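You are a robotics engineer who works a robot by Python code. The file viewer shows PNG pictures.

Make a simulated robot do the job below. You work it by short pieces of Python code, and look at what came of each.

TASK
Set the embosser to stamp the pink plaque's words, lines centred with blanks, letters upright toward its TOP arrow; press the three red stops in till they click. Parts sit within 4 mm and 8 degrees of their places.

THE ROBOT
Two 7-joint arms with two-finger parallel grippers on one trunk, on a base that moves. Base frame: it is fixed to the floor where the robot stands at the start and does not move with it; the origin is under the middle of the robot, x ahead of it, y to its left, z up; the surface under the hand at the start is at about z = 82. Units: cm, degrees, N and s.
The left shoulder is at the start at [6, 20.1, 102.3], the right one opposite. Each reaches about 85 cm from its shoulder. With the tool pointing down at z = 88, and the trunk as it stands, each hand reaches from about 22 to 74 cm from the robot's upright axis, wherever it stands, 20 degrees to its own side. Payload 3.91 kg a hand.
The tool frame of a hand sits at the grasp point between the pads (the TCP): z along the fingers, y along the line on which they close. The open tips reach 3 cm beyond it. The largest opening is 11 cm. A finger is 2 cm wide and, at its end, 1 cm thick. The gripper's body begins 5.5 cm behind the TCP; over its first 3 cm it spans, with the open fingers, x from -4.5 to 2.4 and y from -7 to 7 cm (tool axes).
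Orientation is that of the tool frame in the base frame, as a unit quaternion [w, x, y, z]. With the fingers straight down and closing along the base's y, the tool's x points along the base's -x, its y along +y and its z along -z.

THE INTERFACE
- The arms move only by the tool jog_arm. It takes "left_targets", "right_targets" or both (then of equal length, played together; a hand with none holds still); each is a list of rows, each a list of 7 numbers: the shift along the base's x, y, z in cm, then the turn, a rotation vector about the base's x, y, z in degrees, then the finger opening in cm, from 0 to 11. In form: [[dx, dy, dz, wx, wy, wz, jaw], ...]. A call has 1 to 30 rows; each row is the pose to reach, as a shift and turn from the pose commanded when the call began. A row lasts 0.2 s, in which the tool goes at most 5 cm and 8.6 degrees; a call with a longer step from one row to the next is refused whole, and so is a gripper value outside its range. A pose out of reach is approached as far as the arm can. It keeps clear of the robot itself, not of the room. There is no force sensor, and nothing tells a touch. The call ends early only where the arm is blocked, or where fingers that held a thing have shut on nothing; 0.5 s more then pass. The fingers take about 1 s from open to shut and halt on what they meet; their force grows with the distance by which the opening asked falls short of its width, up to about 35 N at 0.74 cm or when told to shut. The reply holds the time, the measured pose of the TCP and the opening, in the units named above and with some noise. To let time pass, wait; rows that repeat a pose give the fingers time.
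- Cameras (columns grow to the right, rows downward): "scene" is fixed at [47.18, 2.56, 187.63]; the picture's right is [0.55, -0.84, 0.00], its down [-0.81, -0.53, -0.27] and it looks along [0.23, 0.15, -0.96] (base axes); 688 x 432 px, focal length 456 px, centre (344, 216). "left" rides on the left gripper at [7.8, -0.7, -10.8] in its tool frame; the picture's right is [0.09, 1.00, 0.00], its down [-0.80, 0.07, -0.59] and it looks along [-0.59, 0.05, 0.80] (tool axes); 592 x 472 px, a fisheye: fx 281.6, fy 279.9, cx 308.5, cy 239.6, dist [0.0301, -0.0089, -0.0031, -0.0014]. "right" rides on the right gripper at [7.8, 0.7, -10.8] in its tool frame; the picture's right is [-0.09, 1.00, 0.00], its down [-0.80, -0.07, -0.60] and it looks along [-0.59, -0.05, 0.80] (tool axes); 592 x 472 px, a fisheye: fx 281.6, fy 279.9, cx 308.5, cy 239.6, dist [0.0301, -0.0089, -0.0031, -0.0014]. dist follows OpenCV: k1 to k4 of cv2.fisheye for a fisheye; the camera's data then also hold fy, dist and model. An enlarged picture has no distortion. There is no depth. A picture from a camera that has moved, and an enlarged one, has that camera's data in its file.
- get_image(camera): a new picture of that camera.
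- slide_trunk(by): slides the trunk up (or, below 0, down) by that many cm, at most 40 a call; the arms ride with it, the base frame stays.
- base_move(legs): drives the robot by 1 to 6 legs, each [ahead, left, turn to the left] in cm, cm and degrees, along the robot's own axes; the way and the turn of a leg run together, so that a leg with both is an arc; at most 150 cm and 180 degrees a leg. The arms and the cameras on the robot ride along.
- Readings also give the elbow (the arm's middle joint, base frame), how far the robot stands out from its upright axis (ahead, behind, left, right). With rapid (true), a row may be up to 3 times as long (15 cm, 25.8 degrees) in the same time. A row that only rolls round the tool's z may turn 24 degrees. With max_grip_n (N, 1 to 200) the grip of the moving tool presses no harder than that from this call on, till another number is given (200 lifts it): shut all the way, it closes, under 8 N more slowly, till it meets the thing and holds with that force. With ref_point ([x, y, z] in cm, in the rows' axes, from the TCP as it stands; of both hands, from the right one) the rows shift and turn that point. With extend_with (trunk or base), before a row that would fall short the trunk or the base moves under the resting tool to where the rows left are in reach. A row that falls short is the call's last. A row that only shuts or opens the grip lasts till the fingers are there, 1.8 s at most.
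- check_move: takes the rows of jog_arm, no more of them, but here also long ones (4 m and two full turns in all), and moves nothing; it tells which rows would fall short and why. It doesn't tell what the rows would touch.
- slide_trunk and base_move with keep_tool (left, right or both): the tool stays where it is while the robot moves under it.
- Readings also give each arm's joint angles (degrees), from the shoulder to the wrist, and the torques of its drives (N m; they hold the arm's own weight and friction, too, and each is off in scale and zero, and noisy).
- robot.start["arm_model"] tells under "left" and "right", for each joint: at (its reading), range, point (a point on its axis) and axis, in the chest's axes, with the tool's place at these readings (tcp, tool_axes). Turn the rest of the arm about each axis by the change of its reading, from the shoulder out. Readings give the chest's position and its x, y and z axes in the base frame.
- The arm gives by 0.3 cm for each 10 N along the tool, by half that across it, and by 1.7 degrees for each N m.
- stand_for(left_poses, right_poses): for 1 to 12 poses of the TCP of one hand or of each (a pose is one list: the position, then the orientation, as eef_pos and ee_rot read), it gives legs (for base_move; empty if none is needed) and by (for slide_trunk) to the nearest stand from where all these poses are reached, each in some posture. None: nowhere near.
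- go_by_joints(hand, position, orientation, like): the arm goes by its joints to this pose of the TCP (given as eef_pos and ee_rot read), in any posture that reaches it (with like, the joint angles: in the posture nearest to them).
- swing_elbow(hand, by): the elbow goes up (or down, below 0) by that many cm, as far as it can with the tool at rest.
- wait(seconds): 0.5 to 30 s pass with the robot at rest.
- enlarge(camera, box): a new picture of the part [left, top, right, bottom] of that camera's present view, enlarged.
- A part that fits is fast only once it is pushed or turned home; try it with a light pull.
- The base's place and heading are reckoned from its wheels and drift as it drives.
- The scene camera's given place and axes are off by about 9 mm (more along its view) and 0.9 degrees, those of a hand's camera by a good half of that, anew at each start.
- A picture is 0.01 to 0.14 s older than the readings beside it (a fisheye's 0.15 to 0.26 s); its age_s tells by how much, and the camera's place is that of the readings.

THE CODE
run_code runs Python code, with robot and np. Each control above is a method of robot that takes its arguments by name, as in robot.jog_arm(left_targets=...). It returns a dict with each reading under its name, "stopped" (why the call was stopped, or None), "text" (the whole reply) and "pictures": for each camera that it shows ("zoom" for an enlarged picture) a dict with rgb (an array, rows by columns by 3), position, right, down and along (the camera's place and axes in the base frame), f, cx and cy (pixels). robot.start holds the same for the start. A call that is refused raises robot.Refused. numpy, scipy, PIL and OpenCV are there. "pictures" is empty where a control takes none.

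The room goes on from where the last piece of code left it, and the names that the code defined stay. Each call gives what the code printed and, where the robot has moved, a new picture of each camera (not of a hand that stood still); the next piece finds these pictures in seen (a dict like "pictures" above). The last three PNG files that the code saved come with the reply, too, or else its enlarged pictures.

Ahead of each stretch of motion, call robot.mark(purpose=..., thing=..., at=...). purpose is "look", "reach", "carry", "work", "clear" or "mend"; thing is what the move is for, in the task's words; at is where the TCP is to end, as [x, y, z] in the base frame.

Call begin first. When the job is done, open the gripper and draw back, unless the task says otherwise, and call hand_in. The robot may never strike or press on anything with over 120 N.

Request:
begin()

```text
The code runs in /workdir/runs/start0.
time: 0.0
left_eef_pos: [36.82, 25.34, 115.05]
left_ee_rot: [0.0, 0.0, 1.0, -0.001]
left_finger_gap: 11.0
left_joint angles: [-10.1, 0.1, 2.3, 91.0, -19.6, 93.1, 12.0]
left_joint torques: [-2.93, -7.6, 1.97, -4.09, -0.01, 0.02, 0.0]
left_elbow: [5.83, 31.71, 134.15]
right_eef_pos: [44.27, -4.94, 109.01]
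right_ee_rot: [-0.002, -0.001, 1.0, 0.0]
right_finger_gap: 11.0
right_joint angles: [-34.3, 26.7, -3.8, 81.6, -15.6, 82.6, 34.3]
right_joint torques: [-4.42, -10.93, 1.62, -7.15, 0.13, 0.01, -0.04]
right_elbow: [18.55, -22.56, 133.5]
trunk travel left (down, up): [-46.7, 12.3]
robot x, y, heading: [0.14, -0.22, 0.2]
stands out: [49.5, 28.7, 38.6, 29.7]
chest position: [0.16, 0.03, 102.22]
chest axes: [[1.0, 0.0, -0.0014], [0.0, 1.0, -0.0005], [0.0014, 0.0005, 1.0]]
at 0 s; pictures: scene, right, left
```

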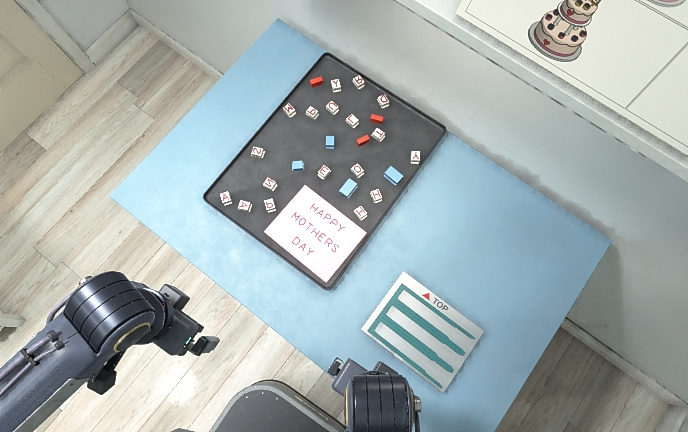

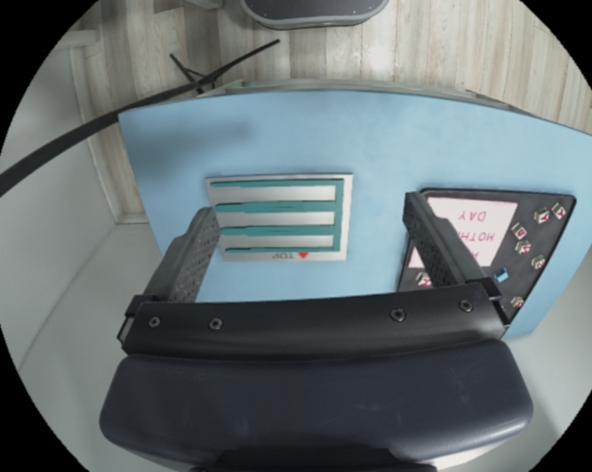

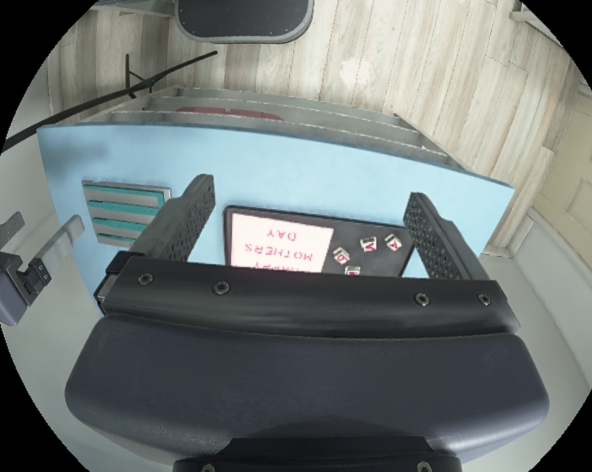

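```python
from PIL import Image
import cv2
def save(p,name):
    Image.fromarray(p['rgb']).save(name)
print(robot.start.keys())
for k,v in robot.start['pictures'].items():
    print(k,{a:b for a,b in v.items() if a!='rgb'})
print(robot.start['arm_model'])
r=robot.enlarge(camera='scene',box=[195,45,455,295]); z1=r['pictures']['zoom']; print({a:b for a,b in z1.items() if a!='rgb'},z1['rgb'].shape)
save(z1,'z1.png')
r=robot.enlarge(camera='scene',box=[350,265,495,400]); z2=r['pictures']['zoom']
save(z2,'z2.png')
```

```text
dict_keys(['stopped', 'text', 'time', 'left_eef_pos', 'left_ee_rot', 'left_finger_gap', 'left_joint angles', 'left_joint torques', 'left_elbow', 'right_eef_pos', 'right_ee_rot', 'right_finger_gap', 'right_joint angles', 'right_joint torques', 'right_elbow', 'trunk travel left (down, up)', 'robot x, y, heading', 'stands out', 'chest position', 'chest axes', 'pictures', 'arm_model'])
scene {'position': array([ 47.18,   2.56, 187.63]), 'right': array([ 0.5456, -0.838 ,  0.    ]), 'down': array([-0.8072, -0.5255, -0.2689]), 'along': array([ 0.2253,  0.1467, -0.9632]), 'f': 455.7, 'cx': 344.0, 'cy': 216.0, 'age_s': 0.09}
right {'position': array([ 36.32,  -4.25, 119.86]), 'right': array([8.91e-02, 9.96e-01, 6.00e-04]), 'down': array([ 0.8007, -0.072 ,  0.5948]), 'along': array([ 0.5925, -0.0526, -0.8039]), 'f': 281.6, 'cx': 308.5, 'cy': 239.6, 'fy': 279.9, 'dist': array([ 0.0301, -0.0089, -0.0031, -0.0014]), 'model': 'fisheye', 'age_s': 0.207}
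left {'position': array([ 29.05,  24.48, 126.03]), 'right': array([-8.90e-02,  9.96e-01, -2.00e-04]), 'down': array([0.8017, 0.0718, 0.5934]), 'along': array([ 0.5911,  0.0526, -0.8049]), 'f': 281.6, 'cx': 308.5, 'cy': 239.6, 'fy': 279.9, 'dist': array([ 0.0301, -0.0089, -0.0031, -0.0014]), 'model': 'fisheye', 'age_s': 0.181}
{'left': {'at': [-10.12, 0.15, 2.26, 90.96, -19.61, 93.15, 12.02], 'range': [[-129.0, 129.0], [-84.0, 118.0], [-147.0, 147.0], [2.0, 152.0], [-164.0, 164.0], [-115.0, 115.0], [-172.0, 172.0]], 'point': [[5.87, 14.58, -15.08], [5.85, 20.09, 0.04], [5.87, 23.56, 9.57], [5.89, 31.65, 31.8], [15.64, 29.57, 32.37], [36.36, 25.16, 33.57], [36.37, 25.16, 26.57]], 'axis': [[-0.0013, 0.3424, 0.9396], [0.1762, 0.9249, -0.3368], [-0.0012, -0.342, -0.9397], [0.2149, 0.9177, -0.3343], [-0.9765, 0.2081, -0.0566], [0.2083, 0.9781, 0.0009], [-0.0019, -0.0006, 1.0]], 'slides': [False, False, False, False, False, False, False], 'tcp': [36.4, 25.17, 13.07], 'tool_axes': [[-1.0, 0.0, -0.0019], [0.0, 1.0, 0.0006], [0.0019, 0.0006, -1.0]]}, 'right': {'at': [-34.3, 26.69, -3.76, 81.58, -15.59, 82.57, 34.29], 'range': [[-129.0, 129.0], [-84.0, 118.0], [-147.0, 147.0], [2.0, 152.0], [-164.0, 164.0], [-115.0, 115.0], [-172.0, 172.0]], 'point': [[5.87, -14.67, -15.1], [5.85, -20.19, 0.02], [9.6, -20.89, 9.42], [18.35, -22.53, 31.34], [26.53, -16.95, 30.07], [43.92, -5.1, 27.36], [43.93, -5.09, 20.36]], 'axis': [[0.0013, 0.3434, -0.9392], [-0.564, 0.7758, 0.2828], [0.3697, -0.069, 0.9266], [-0.5144, 0.8153, 0.266], [0.8196, 0.5587, -0.1274], [-0.5633, 0.8263, -0.0005], [0.0019, 0.0007, -1.0]], 'slides': [False, False, False, False, False, False, False], 'tcp': [43.96, -5.08, 6.86], 'tool_axes': [[-1.0, 0.0002, -0.0019], [0.0002, 1.0, 0.0007], [0.0019, 0.0007, -1.0]]}}
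{'position': array([ 47.18,   2.56, 187.63]), 'right': array([ 0.5456, -0.838 ,  0.    ]), 'down': array([-0.8072, -0.5255, -0.2689]), 'along': array([ 0.2253,  0.1467, -0.9632]), 'f': 787.4, 'cx': 376.8, 'cy': 295.5, 'age_s': 0.09} (432, 688, 3)
at 0 s; pictures: z1.png, z2.png
```

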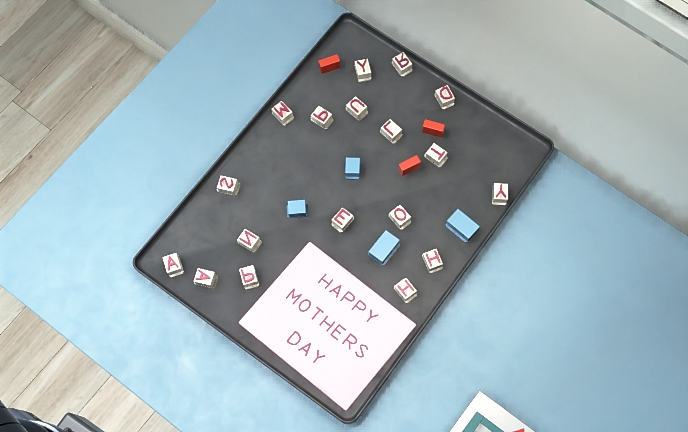

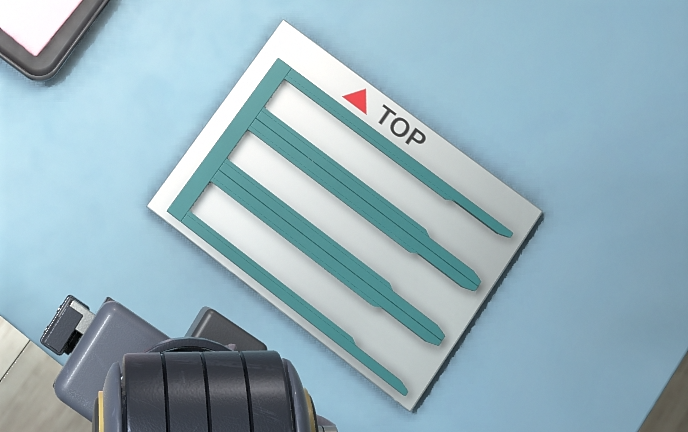

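```python
def proj(p,P):
    P=np.asarray(P,float); d=P-np.asarray(p['position'])
    x=d@np.asarray(p['right']); y=d@np.asarray(p['down']); z=d@np.asarray(p['along'])
    if p.get('model')=='fisheye':
        r=np.hypot(x,y); th=np.arctan2(r,z); k=p['dist']
        thd=th*(1+k[0]*th**2+k[1]*th**4+k[2]*th**6+k[3]*th**8)
        s=thd/np.maximum(r,1e-9)
        return np.stack([p['f']*x*s+p['cx'],p['fy']*y*s+p['cy']],-1)
    return np.stack([p['f']*x/z+p['cx'],p.get('fy',p['f'])*y/z+p['cy']],-1)
def ray(p,uv):
    uv=np.asarray(uv,float)
    x=(uv[...,0]-p['cx'])/p['f']; y=(uv[...,1]-p['cy'])/p.get('fy',p['f'])
    if p.get('model')=='fisheye':
        thd=np.hypot(x,y); th=thd.copy(); k=p['dist']
        for _ in range(20): th=thd/(1+k[0]*th**2+k[1]*th**4+k[2]*th**6+k[3]*th**8)
        s=np.tan(th)/np.maximum(thd,1e-9); x=x*s;y=y*s
    d=x[...,None]*np.asarray(p['right'])+y[...,None]*np.asarray(p['down'])+np.asarray(p['along'])
    return d/np.linalg.norm(d,axis=-1,keepdims=True)
def hit(p,uv,z):
    d=ray(p,uv); o=np.asarray(p['position']); t=(z-o[2])/d[...,2]
    return o+d*t[...,None]
def ortho(ps,x0,x1,y0,y1,z,s):
    # image up = +x, image right = -y
    if isinstance(ps,dict): ps=[ps]
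    H=int((x1-x0)*s);W=int((y1-y0)*s)
    X=x1-(np.arange(H))/s; Y=y1-(np.arange(W))/s
    P=np.stack([X[:,None]+0*Y[None,:],Y[None,:]+0*X[:,None],np.full((H,W),float(z))],-1)
    acc=np.zeros((H,W,3));w=np.zeros((H,W))
    for p in ps:
        uv=proj(p,P).astype(np.float32); h,ww=p['rgb'].shape[:2]
        im=cv2.remap(p['rgb'],uv[...,0],uv[...,1],cv2.INTER_CUBIC)
        m=np.clip(np.minimum(np.minimum(uv[...,0]-2,ww-3-uv[...,0]),np.minimum(uv[...,1]-2,h-3-uv[...,1])),0,20)
        acc+=im*m[...,None];w+=m
    return (acc/np.maximum(w,1e-6)[...,None]).astype(np.uint8)
def zoom(cam,box):
    return robot.enlarge(camera=cam,box=[int(round(b)) for b in box])['pictures']['zoom']
Z=[]
for v in range(45,300,60):
    for u in range(195,450,100):
        Z.append(zoom('scene',[u,v,u+115,v+72]))
ZE=[]
for v in (265,325):
    for u in (350,385):
        ZE.append(zoom('scene',[u,v,u+115,v+72]))
S=robot.start['pictures']['scene']
print(hit(S,[[204,197],[327,53],[446,129],[330,290],[404,271],[362,328],[445,393],[485,331],[112,196],[277,17],[612,241]],82))
im=ortho(Z,48,98,2,52,84,24); Image.fromarray(im).save('o1.png')
im=ortho(ZE,35,65,-30,0,83,36); Image.fromarray(im).save('o2.png')
```

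```text
[[ 57.31443678  49.83447246  82.        ]
 [107.3251691   47.14165726  82.        ]
 [105.27701933   9.44726582  82.        ]
 [ 55.30618665  11.69872055  82.        ]
 [ 68.36775536  -0.31083889  82.        ]
 [ 52.15325753   0.96359082  82.        ]
 [ 50.41504149 -21.49595551  82.        ]
 [ 66.68734852 -22.56063289  82.        ]
 [ 45.28790616  68.77537598  82.        ]
 [109.32342531  64.92949627  82.        ]
 [101.38955867 -37.94021289  82.        ]]
at 0 s; pictures: o1.png, o2.png
```

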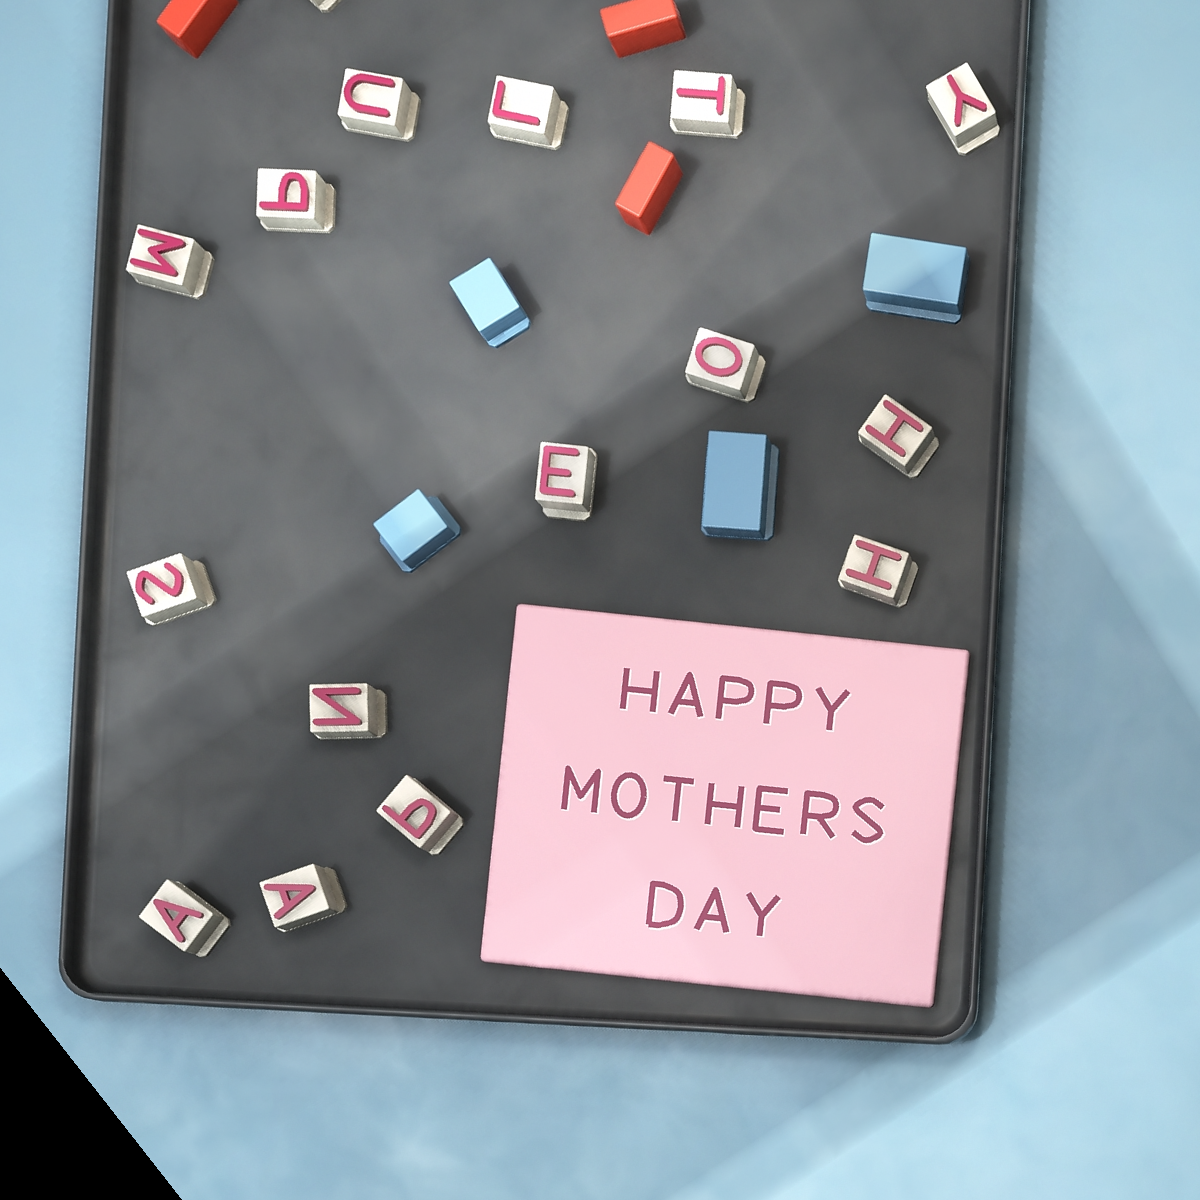

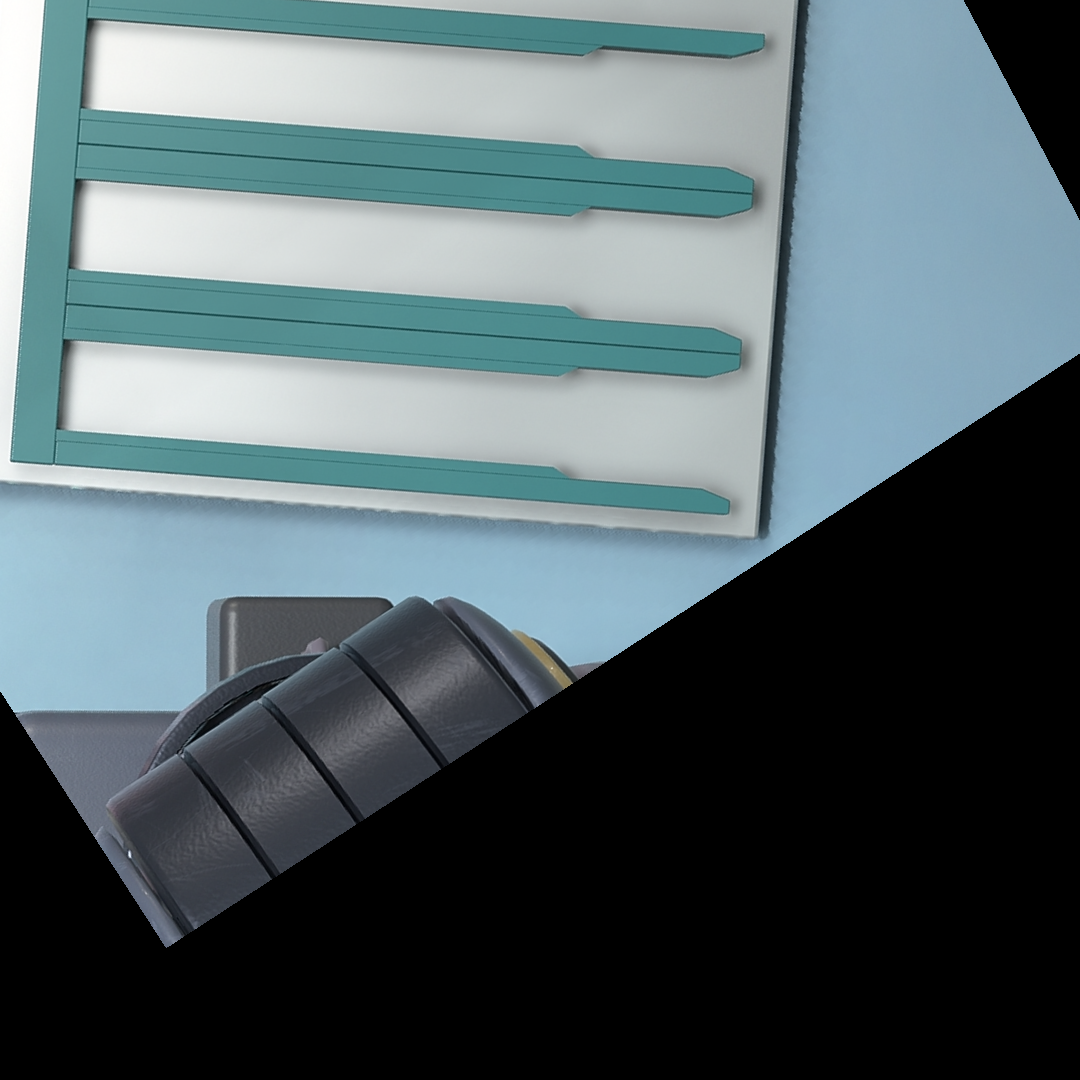

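```python
im=ortho(Z,54,108,7,52,84,24); Image.fromarray(im).save('o1.png')
im=ortho(ZE,48,70,-25,3,83,40); Image.fromarray(im).save('o2.png')
zr=zoom('right',[195,160,365,280]); save(zr,'zr.png')
print({a:b for a,b in zr.items() if a!='rgb'})
```

```text
{'position': array([ 36.32,  -4.25, 119.86]), 'right': array([8.91e-02, 9.96e-01, 6.00e-04]), 'down': array([ 0.8007, -0.072 ,  0.5948]), 'along': array([ 0.5925, -0.0526, -0.8039]), 'f': 918.9, 'cx': 400.2, 'cy': 366.8, 'age_s': 0.207}
at 0 s; pictures: o1.png, o2.png, zr.png
```

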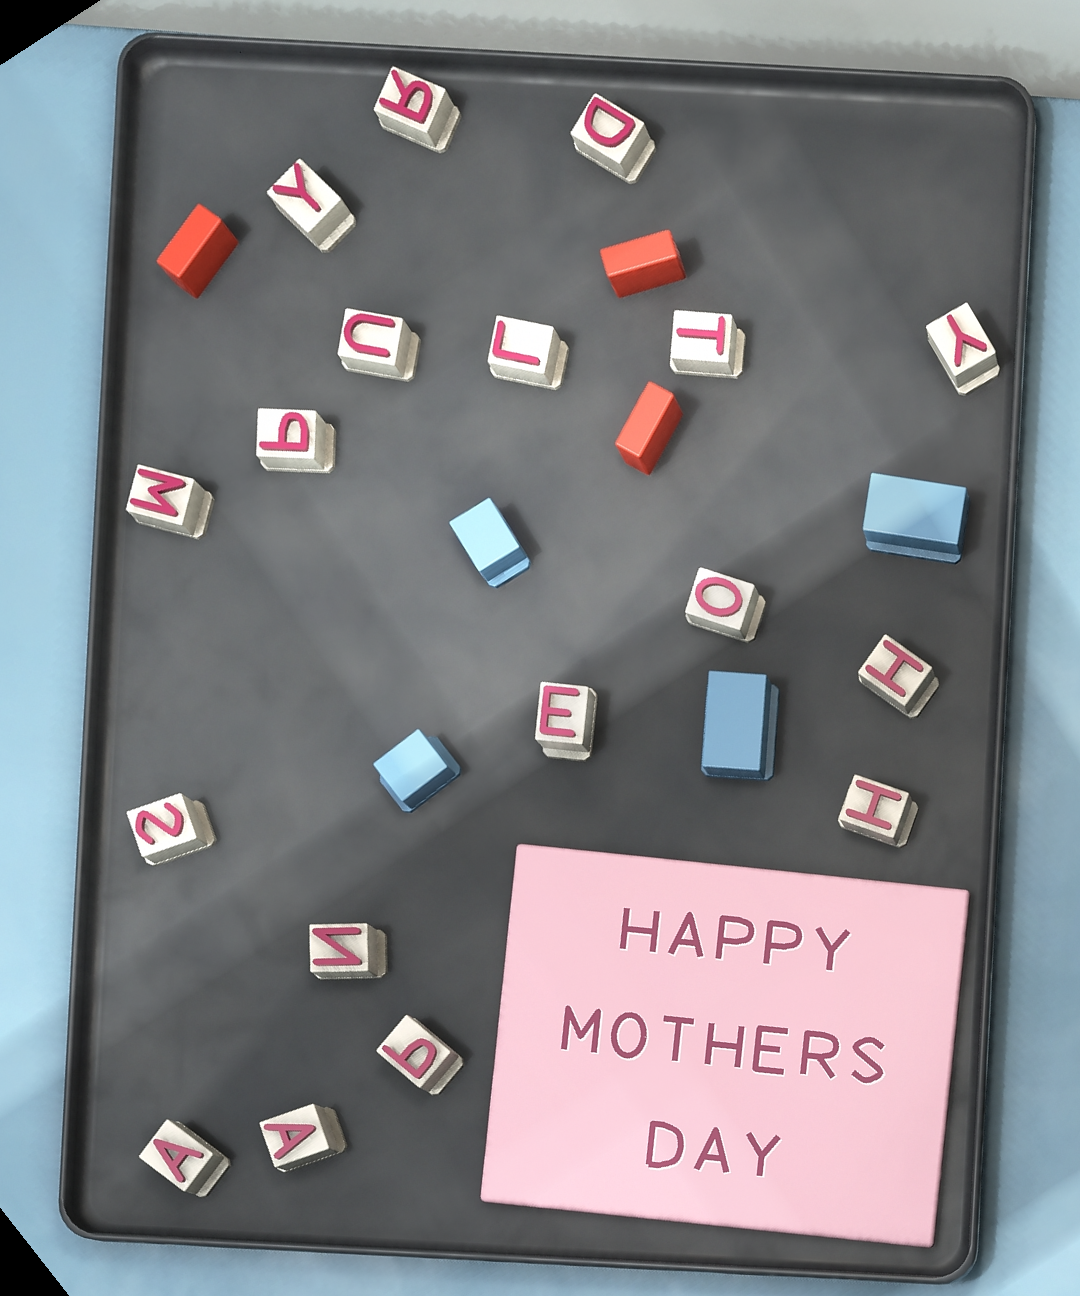

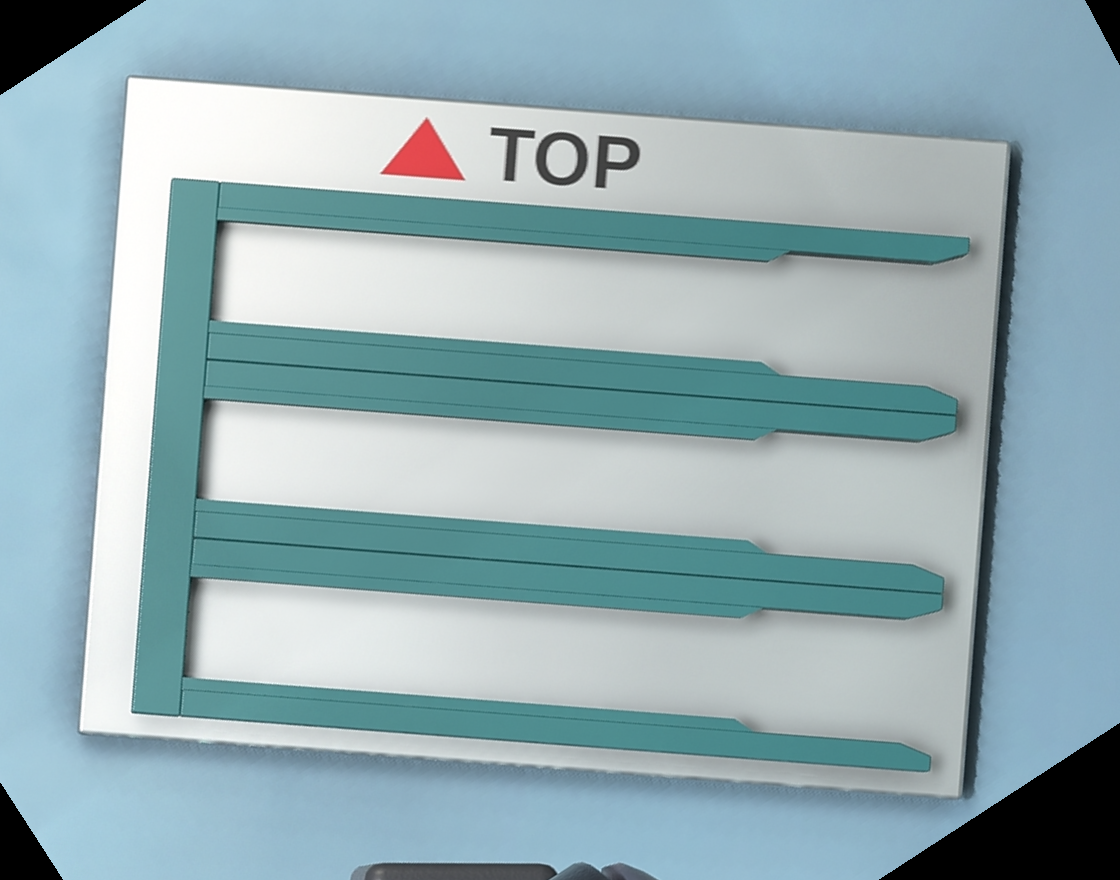

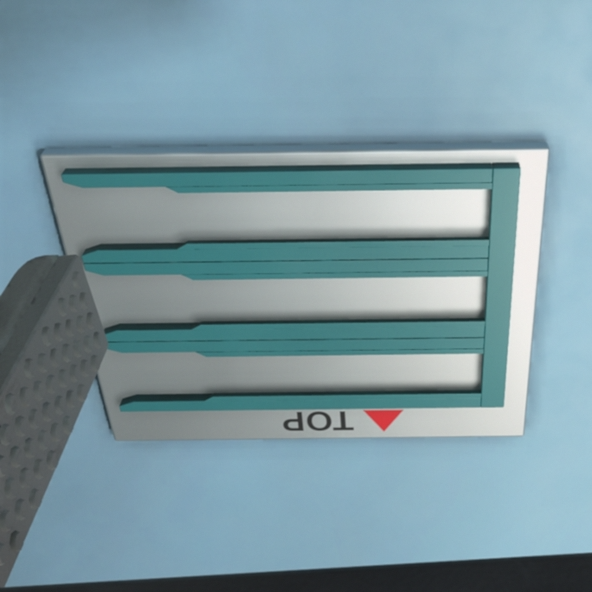

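```python
def tri(obs):
    A=np.zeros((3,3));b=np.zeros(3)
    for p,uv in obs:
        d=ray(p,uv);M=np.eye(3)-np.outer(d,d);A+=M;b+=M@np.asarray(p['position'])
    X=np.linalg.solve(A,b)
    res=[np.linalg.norm(np.cross(X-np.asarray(p['position']),ray(p,uv))) for p,uv in obs]
    return X.round(2),np.round(res,2)
def o2w(u,v,x1,y1,s,z): return np.array([x1-v/s,y1-u/s,z])
for (a,b) in [((128,76),(524,435)),((80,731),(548,149)),((959,797),(42,155)),((1008,142),(115,439)),((427,118),(383,431)),((132,711),(520,167)),((172,179),(503,406))]:
    print(tri([(S,proj(S,o2w(*a,70,3,40,83))),(zr,b)]))
zl=zoom('left',[215,195,420,285]); save(zl,'zl.png')
zr2=zoom('right',[400,170,590,330]); save(zr2,'zr2.png')
q=[0,0,1,0]
for P in ([103,34,86],[102,26,86],[97,43,86],[93,12,86],[87,45,86],[60,45,86]):
    print(P, robot.stand_for(left_poses=[P+q])['text'])
print(robot.stand_for(left_poses=[[103,34,86]+q,[55,-18,86]+q])['text'])
```

```text
(array([68.03, -0.4 , 83.52]), array([0.21, 0.21]))
(array([51.77,  0.71, 84.6 ]), array([0.33, 0.33]))
(array([ 50.16, -20.36,  84.66]), array([0.27, 0.27]))
(array([ 66.37, -21.96,  83.57]), array([0.11, 0.11]))
(array([66.89, -7.73, 83.81]), array([0.13, 0.13]))
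(array([52.2 , -0.52, 85.2 ]), array([0.29, 0.29]))
(array([65.33, -1.48, 84.33]), array([0.23, 0.23]))
[103, 34, 86] legs: None
by: None
[102, 26, 86] legs: None
by: None
[97, 43, 86] legs: [[60.0, 97.5, 0.0], [0.0, 0.0, -90.0]]
by: 0.0
[93, 12, 86] legs: [[15.0, 30.0, 0.0], [0.0, 0.0, -90.0]]
by: 0.0
[87, 45, 86] legs: [[15.0, 37.5, 0.0], [0.0, 0.0, -60.0]]
by: 10.0
[60, 45, 86] legs: [[7.5, 15.0, 0.0]]
by: 0.0
legs: None
by: None
at 0 s; pictures: scene, zl.png, zr2.png
```

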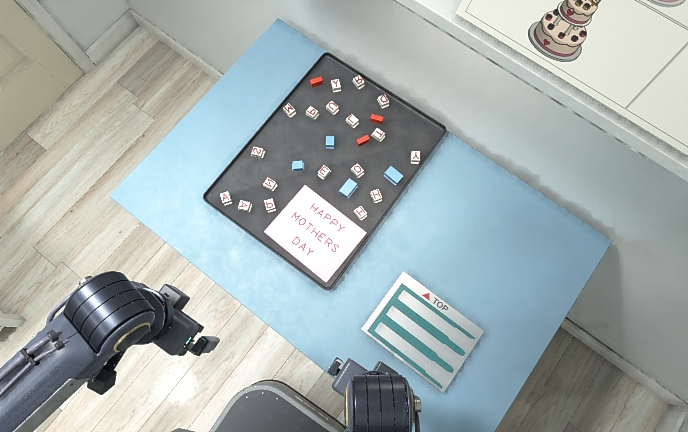

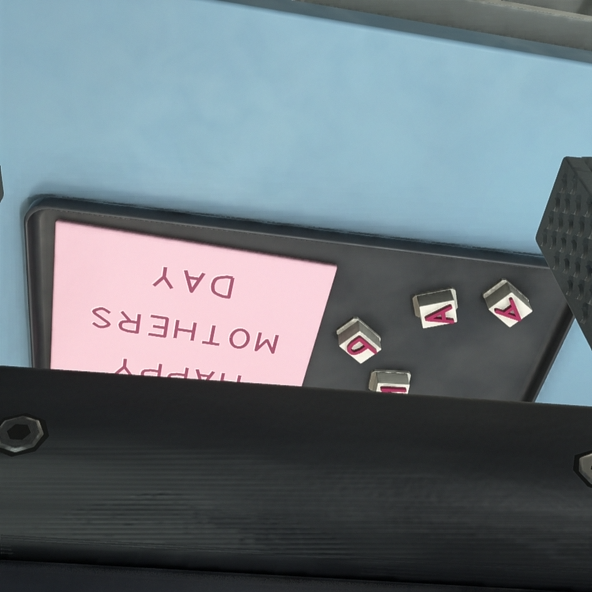

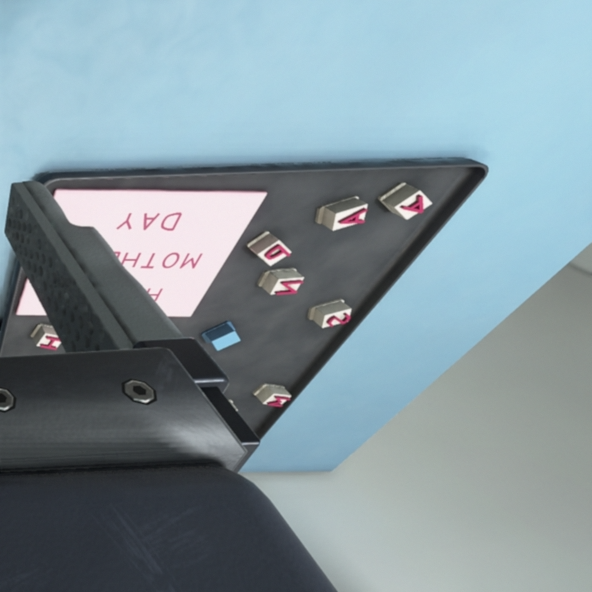

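```python
import time
a=zoom('left',[90,0,330,130]); b=zoom('right',[140,0,400,130])
Image.fromarray(np.hstack([a['rgb'],b['rgb']])).save('a.png')
za,zb=a,b
ims=[]
for P in ([97.5,25.4,84],[90.6,25.3,84],[98,44.3,84],[86.6,13.8,84],[74.2,15.6,84],[60,-17,84]):
    uv=proj(S,P); z=zoom('scene',[uv[0]-24,uv[1]-15,uv[0]+24,uv[1]+15]); ims.append(z['rgb'])
Image.fromarray(np.vstack([np.hstack(ims[i:i+2]) for i in (0,2,4)])).save('b.png')
a=zoom('left',[325,225,410,280]); b=zoom('right',[505,195,575,265])
Image.fromarray(np.hstack([a['rgb'],b['rgb']])).save('c.png')
zc,zd=a,b
```

```text
at 0 s; pictures: a.png, b.png, c.png
```

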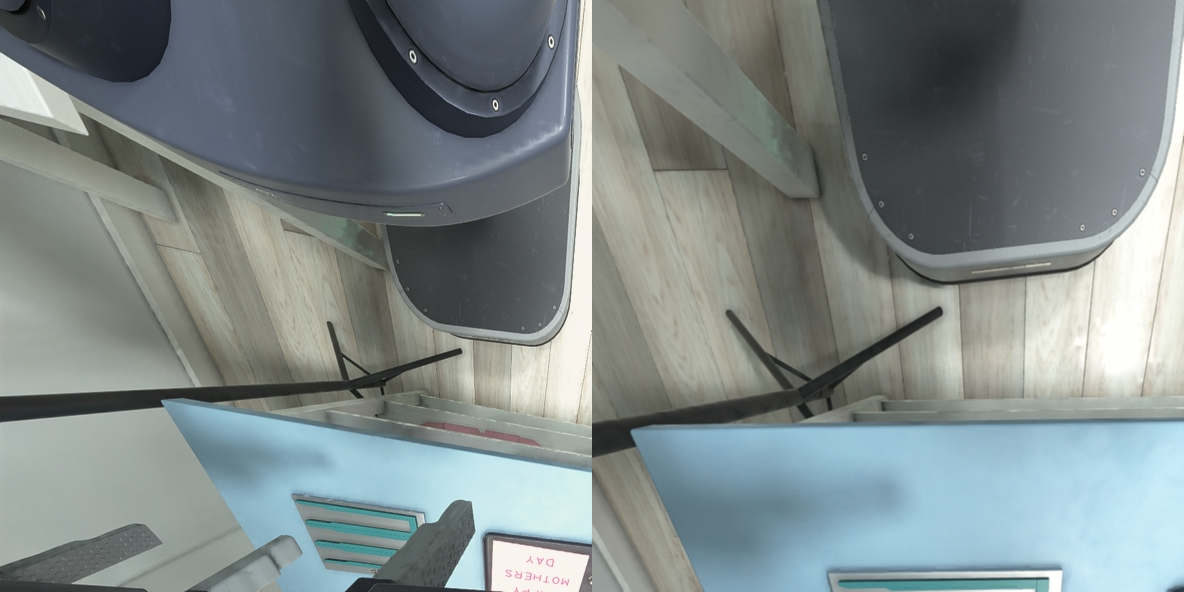

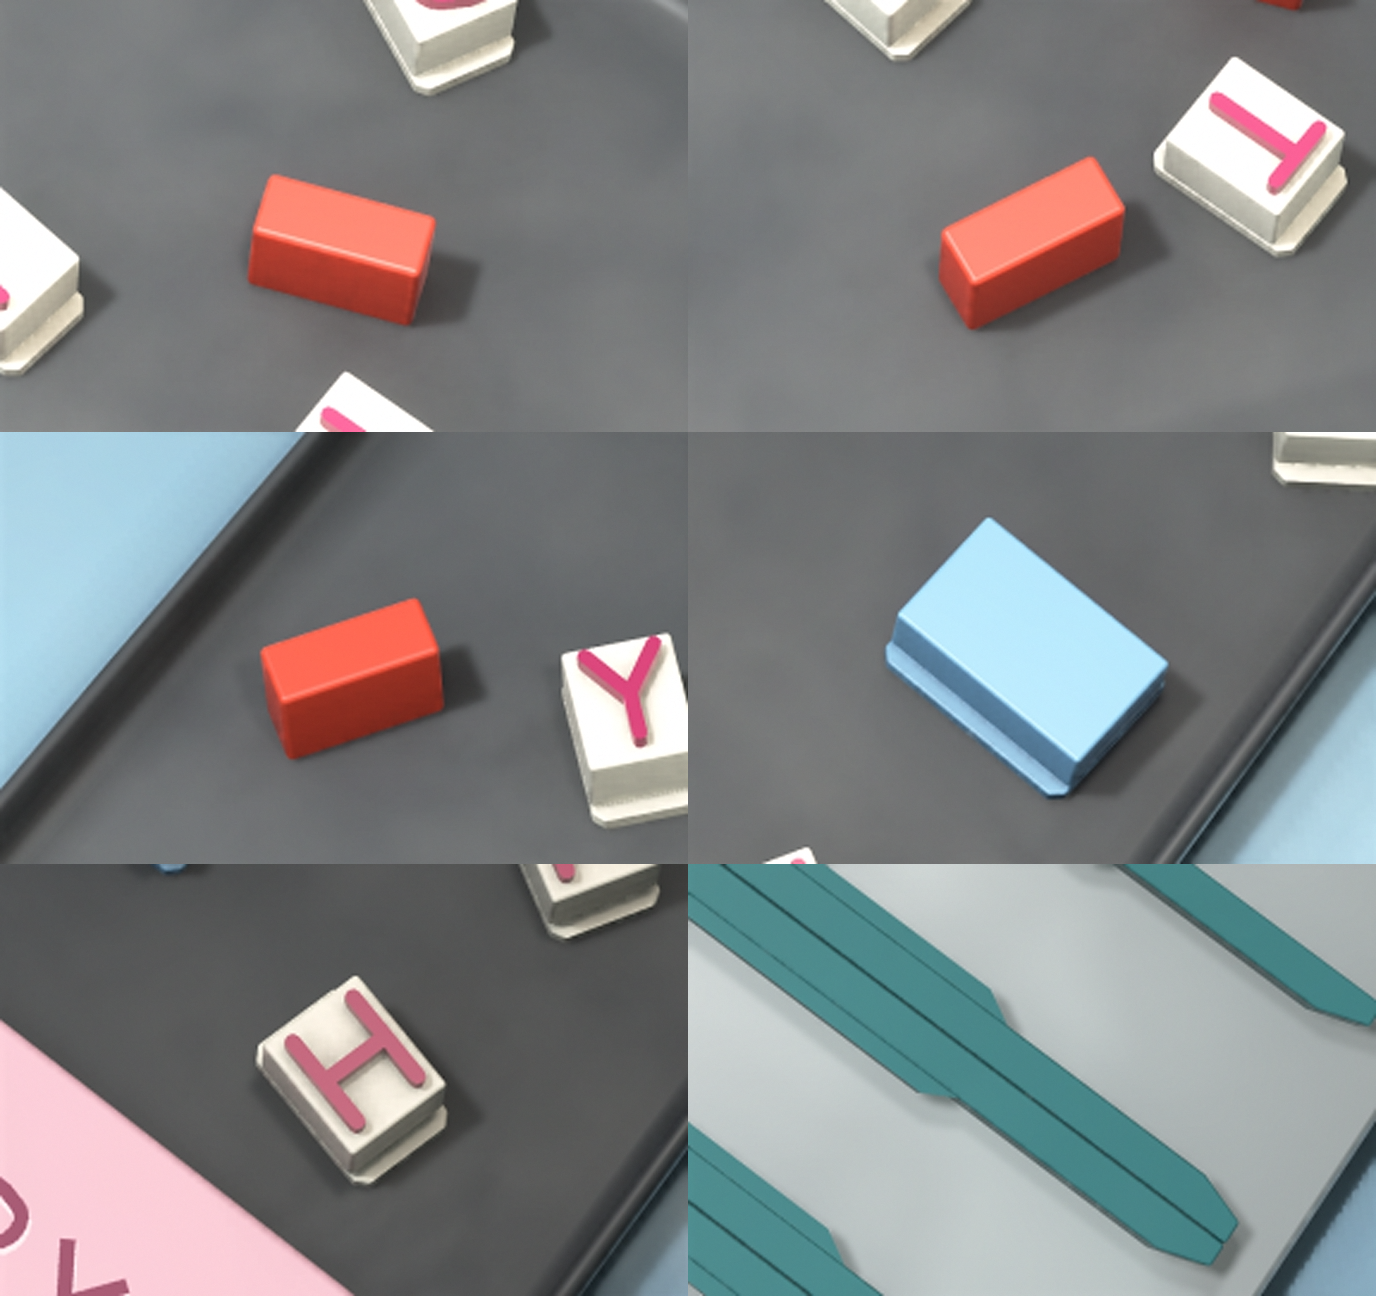

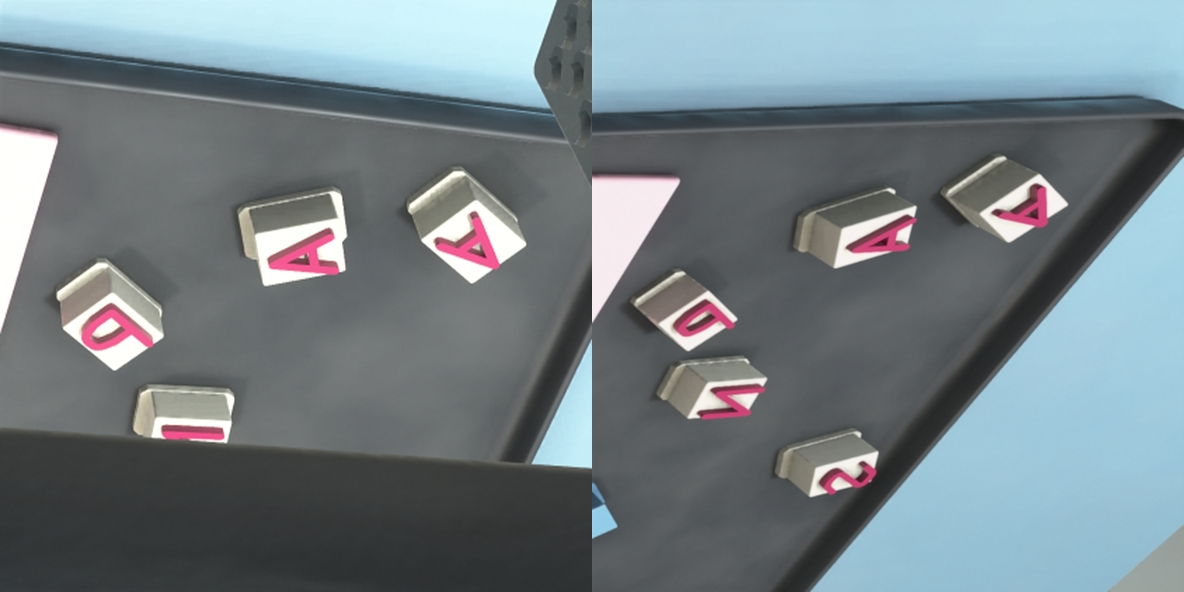

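```python
def T2(a,b): return tri([(za,a),(zb,(b[0]-592,b[1]))])
print('table corner',T2((163,401),(631,430)))
print('foot1',T2((461,351),(941,310)))
print('foot2',T2((330,322),(728,311)))
print('hub',T2((350,386),(812,392)))
print('leg',T2((385,270),(818,197)))
print('screws',T2((522,329),(1082,228)),T2((540,324),(1114,212)),T2((555,308),(1142,172)),T2((424,311),(911,236)),T2((407,289),(881,204)),T2((398,261),(865,157)))
print('floor',hit(zb,[[818-592,197],[790-592,197],[941-592,310],[885-592,396]],0))
for z in (10,20,30):
    print(z,hit(zb,[[1000-592,258],[1000-592,280],[1178-592,100],[835-592,100]],z).round(1).tolist())
L0=robot.start['pictures']['left'];R0=robot.start['pictures']['right']
print('edge L',hit(L0,[[38,128],[200,128],[350,142],[514,187]],82).round(1))
print('edge R',hit(R0,[[118,114],[300,91],[450,100],[580,133]],82).round(1))
ims=[ortho(p,-60,120,-70,170,0,4) for p in (L0,S)]
Image.fromarray(np.vstack(ims)).save('a.png')
a=zoom('left',[300,0,592,200]); save(a,'b.png')
```

```text
table corner (array([ 38.16, -34.28,  80.29]), array([0.28, 0.28]))
foot1 (array([ 26.78, -14.99,  -1.28]), array([0.24, 0.24]))
foot2 (array([ 22.43, -63.4 ,  -5.73]), array([0.13, 0.13]))
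hub (array([ 37.84, -33.4 ,  39.5 ]), array([0.31, 0.31]))
leg (array([  8.59, -35.39,   1.62]), array([0.37, 0.37]))
screws (array([20.76, 11.16, 23.76]), array([0.34, 0.34])) (array([19.2 , 16.27, 22.86]), array([0.41, 0.41])) (array([15.3 , 20.34, 22.3 ]), array([0.32, 0.32])) (array([ 19.4 , -16.03,  24.43]), array([0.27, 0.27])) (array([ 15.25, -20.14,  23.18]), array([0.3, 0.3])) (array([ 10.04, -21.51,  22.27]), array([0.33, 0.33]))
floor [[  8.58614745 -35.68516755   0.        ]
 [  8.10683218 -41.05068367   0.        ]
 [ 27.11123319 -14.81810235   0.        ]
 [ 41.35353379 -30.61239841   0.        ]]
10 [[21.5, -1.7, 10.0], [24.5, -2.0, 10.0], [5.7, 28.4, 10.0], [0.8, -26.8, 10.0]]
20 [[22.9, -1.9, 20.0], [25.6, -2.2, 20.0], [8.5, 25.4, 20.0], [4.0, -24.7, 20.0]]
30 [[24.2, -2.2, 30.0], [26.7, -2.4, 30.0], [11.3, 22.5, 30.0], [7.2, -22.7, 30.0]]
edge L [[ 37.3 -31.6  82. ]
 [ 40.4   7.8  82. ]
 [ 41.3  32.2  82. ]
 [ 44.4  67.7  82. ]]
edge R [[ 38.3 -32.9  82. ]
 [ 40.4  -5.7  82. ]
 [ 41.9  14.9  82. ]
 [ 44.4  44.7  82. ]]
at 0 s; pictures: a.png, b.png
```

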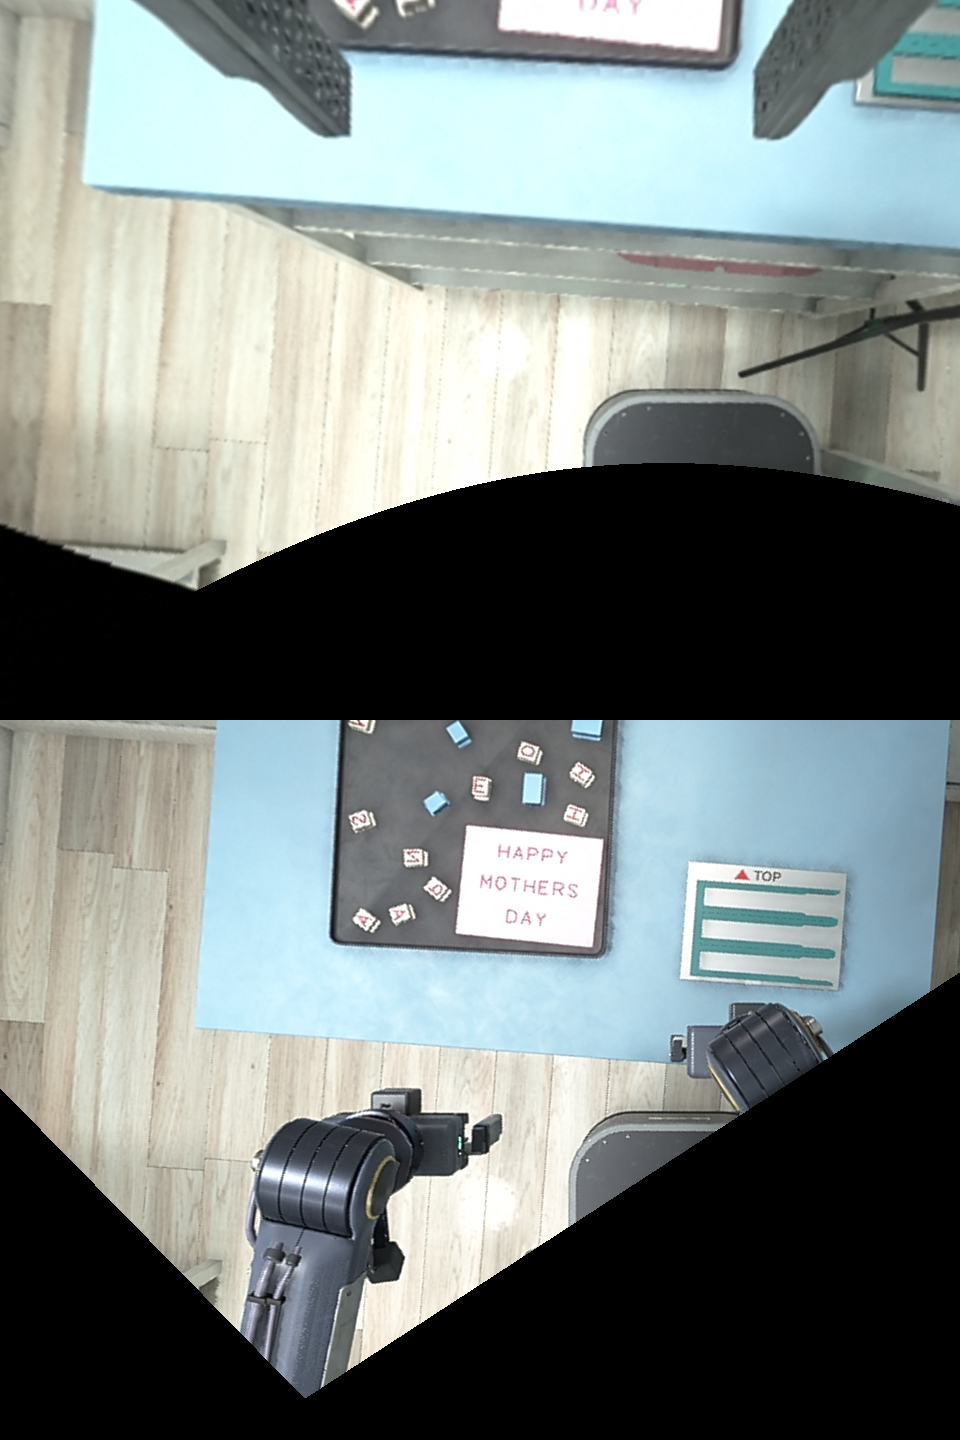

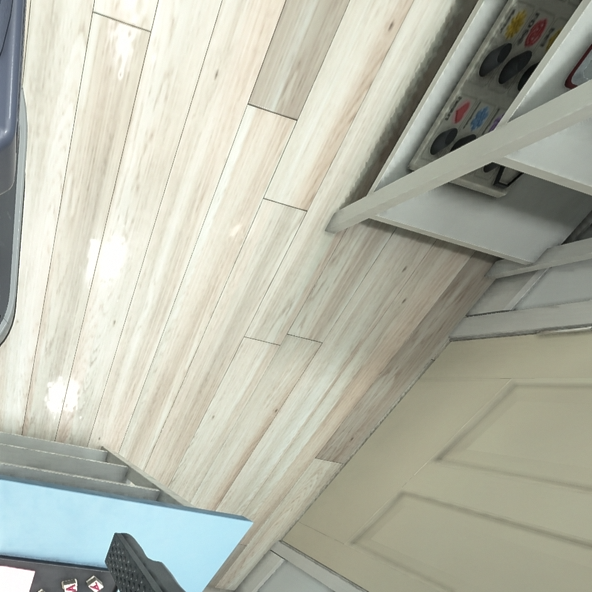

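```python
a=zoom('left',[180,0,420,10]); b=zoom('right',[180,0,440,10])
Image.fromarray(np.hstack([a['rgb'],b['rgb']])).save('a.png'); za2,zb2=a,b
from scipy.spatial.transform import Rotation as Rot
from scipy.optimize import least_squares
AM=robot.start['arm_model']['left']
def fk(q,AM=AM):
    R=np.eye(3);t=np.zeros(3);pts=[]
    for i in range(7):
        p=np.array(AM['point'][i]);ax=np.array(AM['axis'][i]);ax/=np.linalg.norm(ax)
        pts.append(R@p+t)
        Ri=Rot.from_rotvec(ax*np.radians(q[i]-AM['at'][i])).as_matrix()
        t=t+R@(p-Ri@p);R=R@Ri
    return R@np.array(AM['tcp'])+t,R@np.array(AM['tool_axes']).T,np.array(pts)
def Rz(d): return Rot.from_euler('z',d,degrees=True).as_matrix()
def q2R(q): return Rot.from_quat([q[1],q[2],q[3],q[0]]).as_matrix()
def R2q(R):
    q=Rot.from_matrix(R).as_quat(); return [q[3],q[0],q[1],q[2]]
def Rtool(psi,tilt=0):
    # tool y at azimuth psi, z down; tilt about tool y (positive: fingers point toward tool +x)
    R=Rz(psi-90)@np.diag([-1.,1,-1]); return R@Rot.from_euler('y',tilt,degrees=True).as_matrix()
for d in (66,68,69,70,71):
    r=robot.check_move(left_targets=[[d-36.82,20-25.34,86.5-115.05,0,0,0,11]]); print(d,r['text'])
for d in (80,82,83,84,85):
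    r=robot.check_move(left_targets=[[0,30,0,0,0,45,11],[6-36.82,d-25.34,86.5-115.05,0,0,90,11]]); print(d,r['text'])
```

```text
66 every row is in reach
68 every row is in reach
69 every row is in reach
70 every row is in reach
71 every row is in reach
80 every row is in reach
82 every row is in reach
83 every row is in reach
84 every row is in reach
85 every row is in reach
at 0 s; pictures: scene, a.png
```

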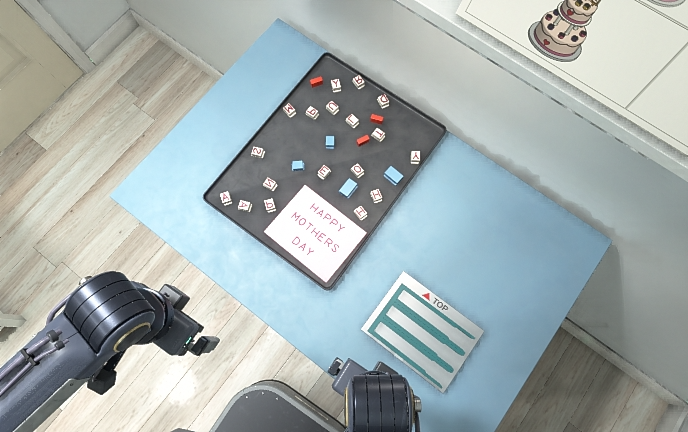

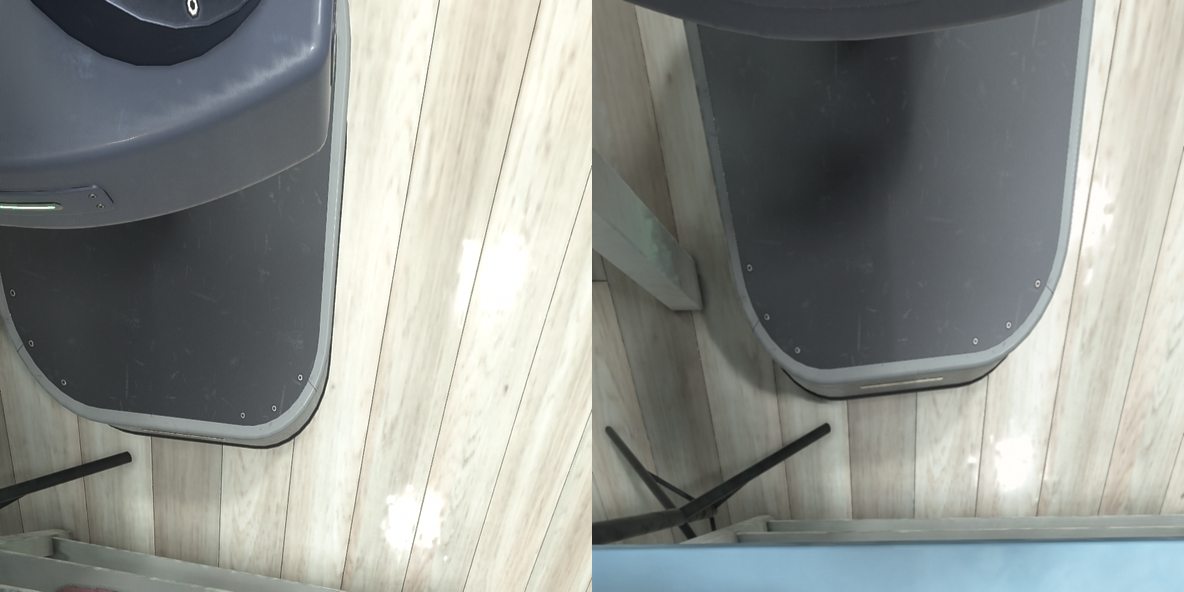

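```python
print(tri([(za2,(20,229)),(zb2,(860-592,41))]))
for y in (0,):
    for uv in ((20,229),(28,206),(5,229)):
        d=ray(za2,uv);o=za2['position'];print((o+d*(0-o[1])/d[1]).round(1))
print(hit(za2,[[346,150],[335,330],[280,447],[200,440]],5).round(1), hit(za2,[[346,150],[351,50],[345,5]],22).round(1))
print(hit(za2,[[328,140],[333,60]],75).round(1))
for d in (72,73,75,78):
    r=robot.check_move(left_targets=[[d-36.82,20-25.34,86.5-115.05,0,0,0,11]]); print(d,r['text'])
P=np.array(AM['point']);print(np.linalg.norm(P[3]-P[1]),np.linalg.norm(P[5]-P[3]))
for P in ([100,30,86],[99,30,86],[101,30,86],[98,30,86]):
    print(P, robot.stand_for(left_poses=[P+q])['text'])
z=zoom('scene',[300,0,688,243]);save(z,'a.png')
```

```text
(array([12.2 , -3.22, 61.64]), array([1.18, 1.18]))
[14.8 -0.  67.8]
[13.  -0.  65.6]
[15.6  0.  70.4]
[[-12.7  24.5   5. ]
 [  6.1  24.9   5. ]
 [ 22.6  16.    5. ]
 [ 22.9   0.7   5. ]] [[ -6.8  24.5  22. ]
 [-14.1  24.2  22. ]
 [-16.9  23.2  22. ]]
[[11.2 23.3 75. ]
 [ 8.3 23.3 75. ]]
72 left hand would fall short: row 1 (row 1: joint 4 at its end (1 is at the shoulder); short by 1.2 cm and 0.0 degrees; no clear posture reaches the last pose from here; it does with the base 10.0 cm ahead and 0.0 to the left; it does with the tool turned by [21.0, -21.0, 0.0] degrees about the base axes; with extend_with the robot looks for a place from which the rows are in reach)
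73 left hand would fall short: row 1 (row 1: joint 4 at its end (1 is at the shoulder); short by 2.5 cm and 0.0 degrees; no clear posture reaches the last pose from here; it does with the base 10.0 cm ahead and 0.0 to the left; it does with the tool turned by [21.0, -21.0, 0.0] degrees about the base axes; with extend_with the robot looks for a place from which the rows are in reach)
75 left hand would fall short: row 1 (row 1: joint 4 at its end (1 is at the shoulder); short by 5.0 cm and 0.0 degrees; no clear posture reaches the last pose from here; it does with the base 10.0 cm ahead and 0.0 to the left; it does with the tool turned by [0.0, -30.0, 0.0] degrees about the base axes; with extend_with the robot looks for a place from which the rows are in reach)
78 left hand would fall short: row 1 (row 1: joint 4 at its end (1 is at the shoulder); short by 9.0 cm and 0.0 degrees; no clear posture reaches the last pose from here; it does with the base 20.0 cm ahead and 0.0 to the left; with extend_with the robot looks for a place from which the rows are in reach)
33.79841416398113 31.20374817229494
[100, 30, 86] legs: None
by: None
[99, 30, 86] legs: None
by: None
[101, 30, 86] legs: None
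by: None
[98, 30, 86] legs: None
by: None
at 0 s; pictures: scene, a.png
```

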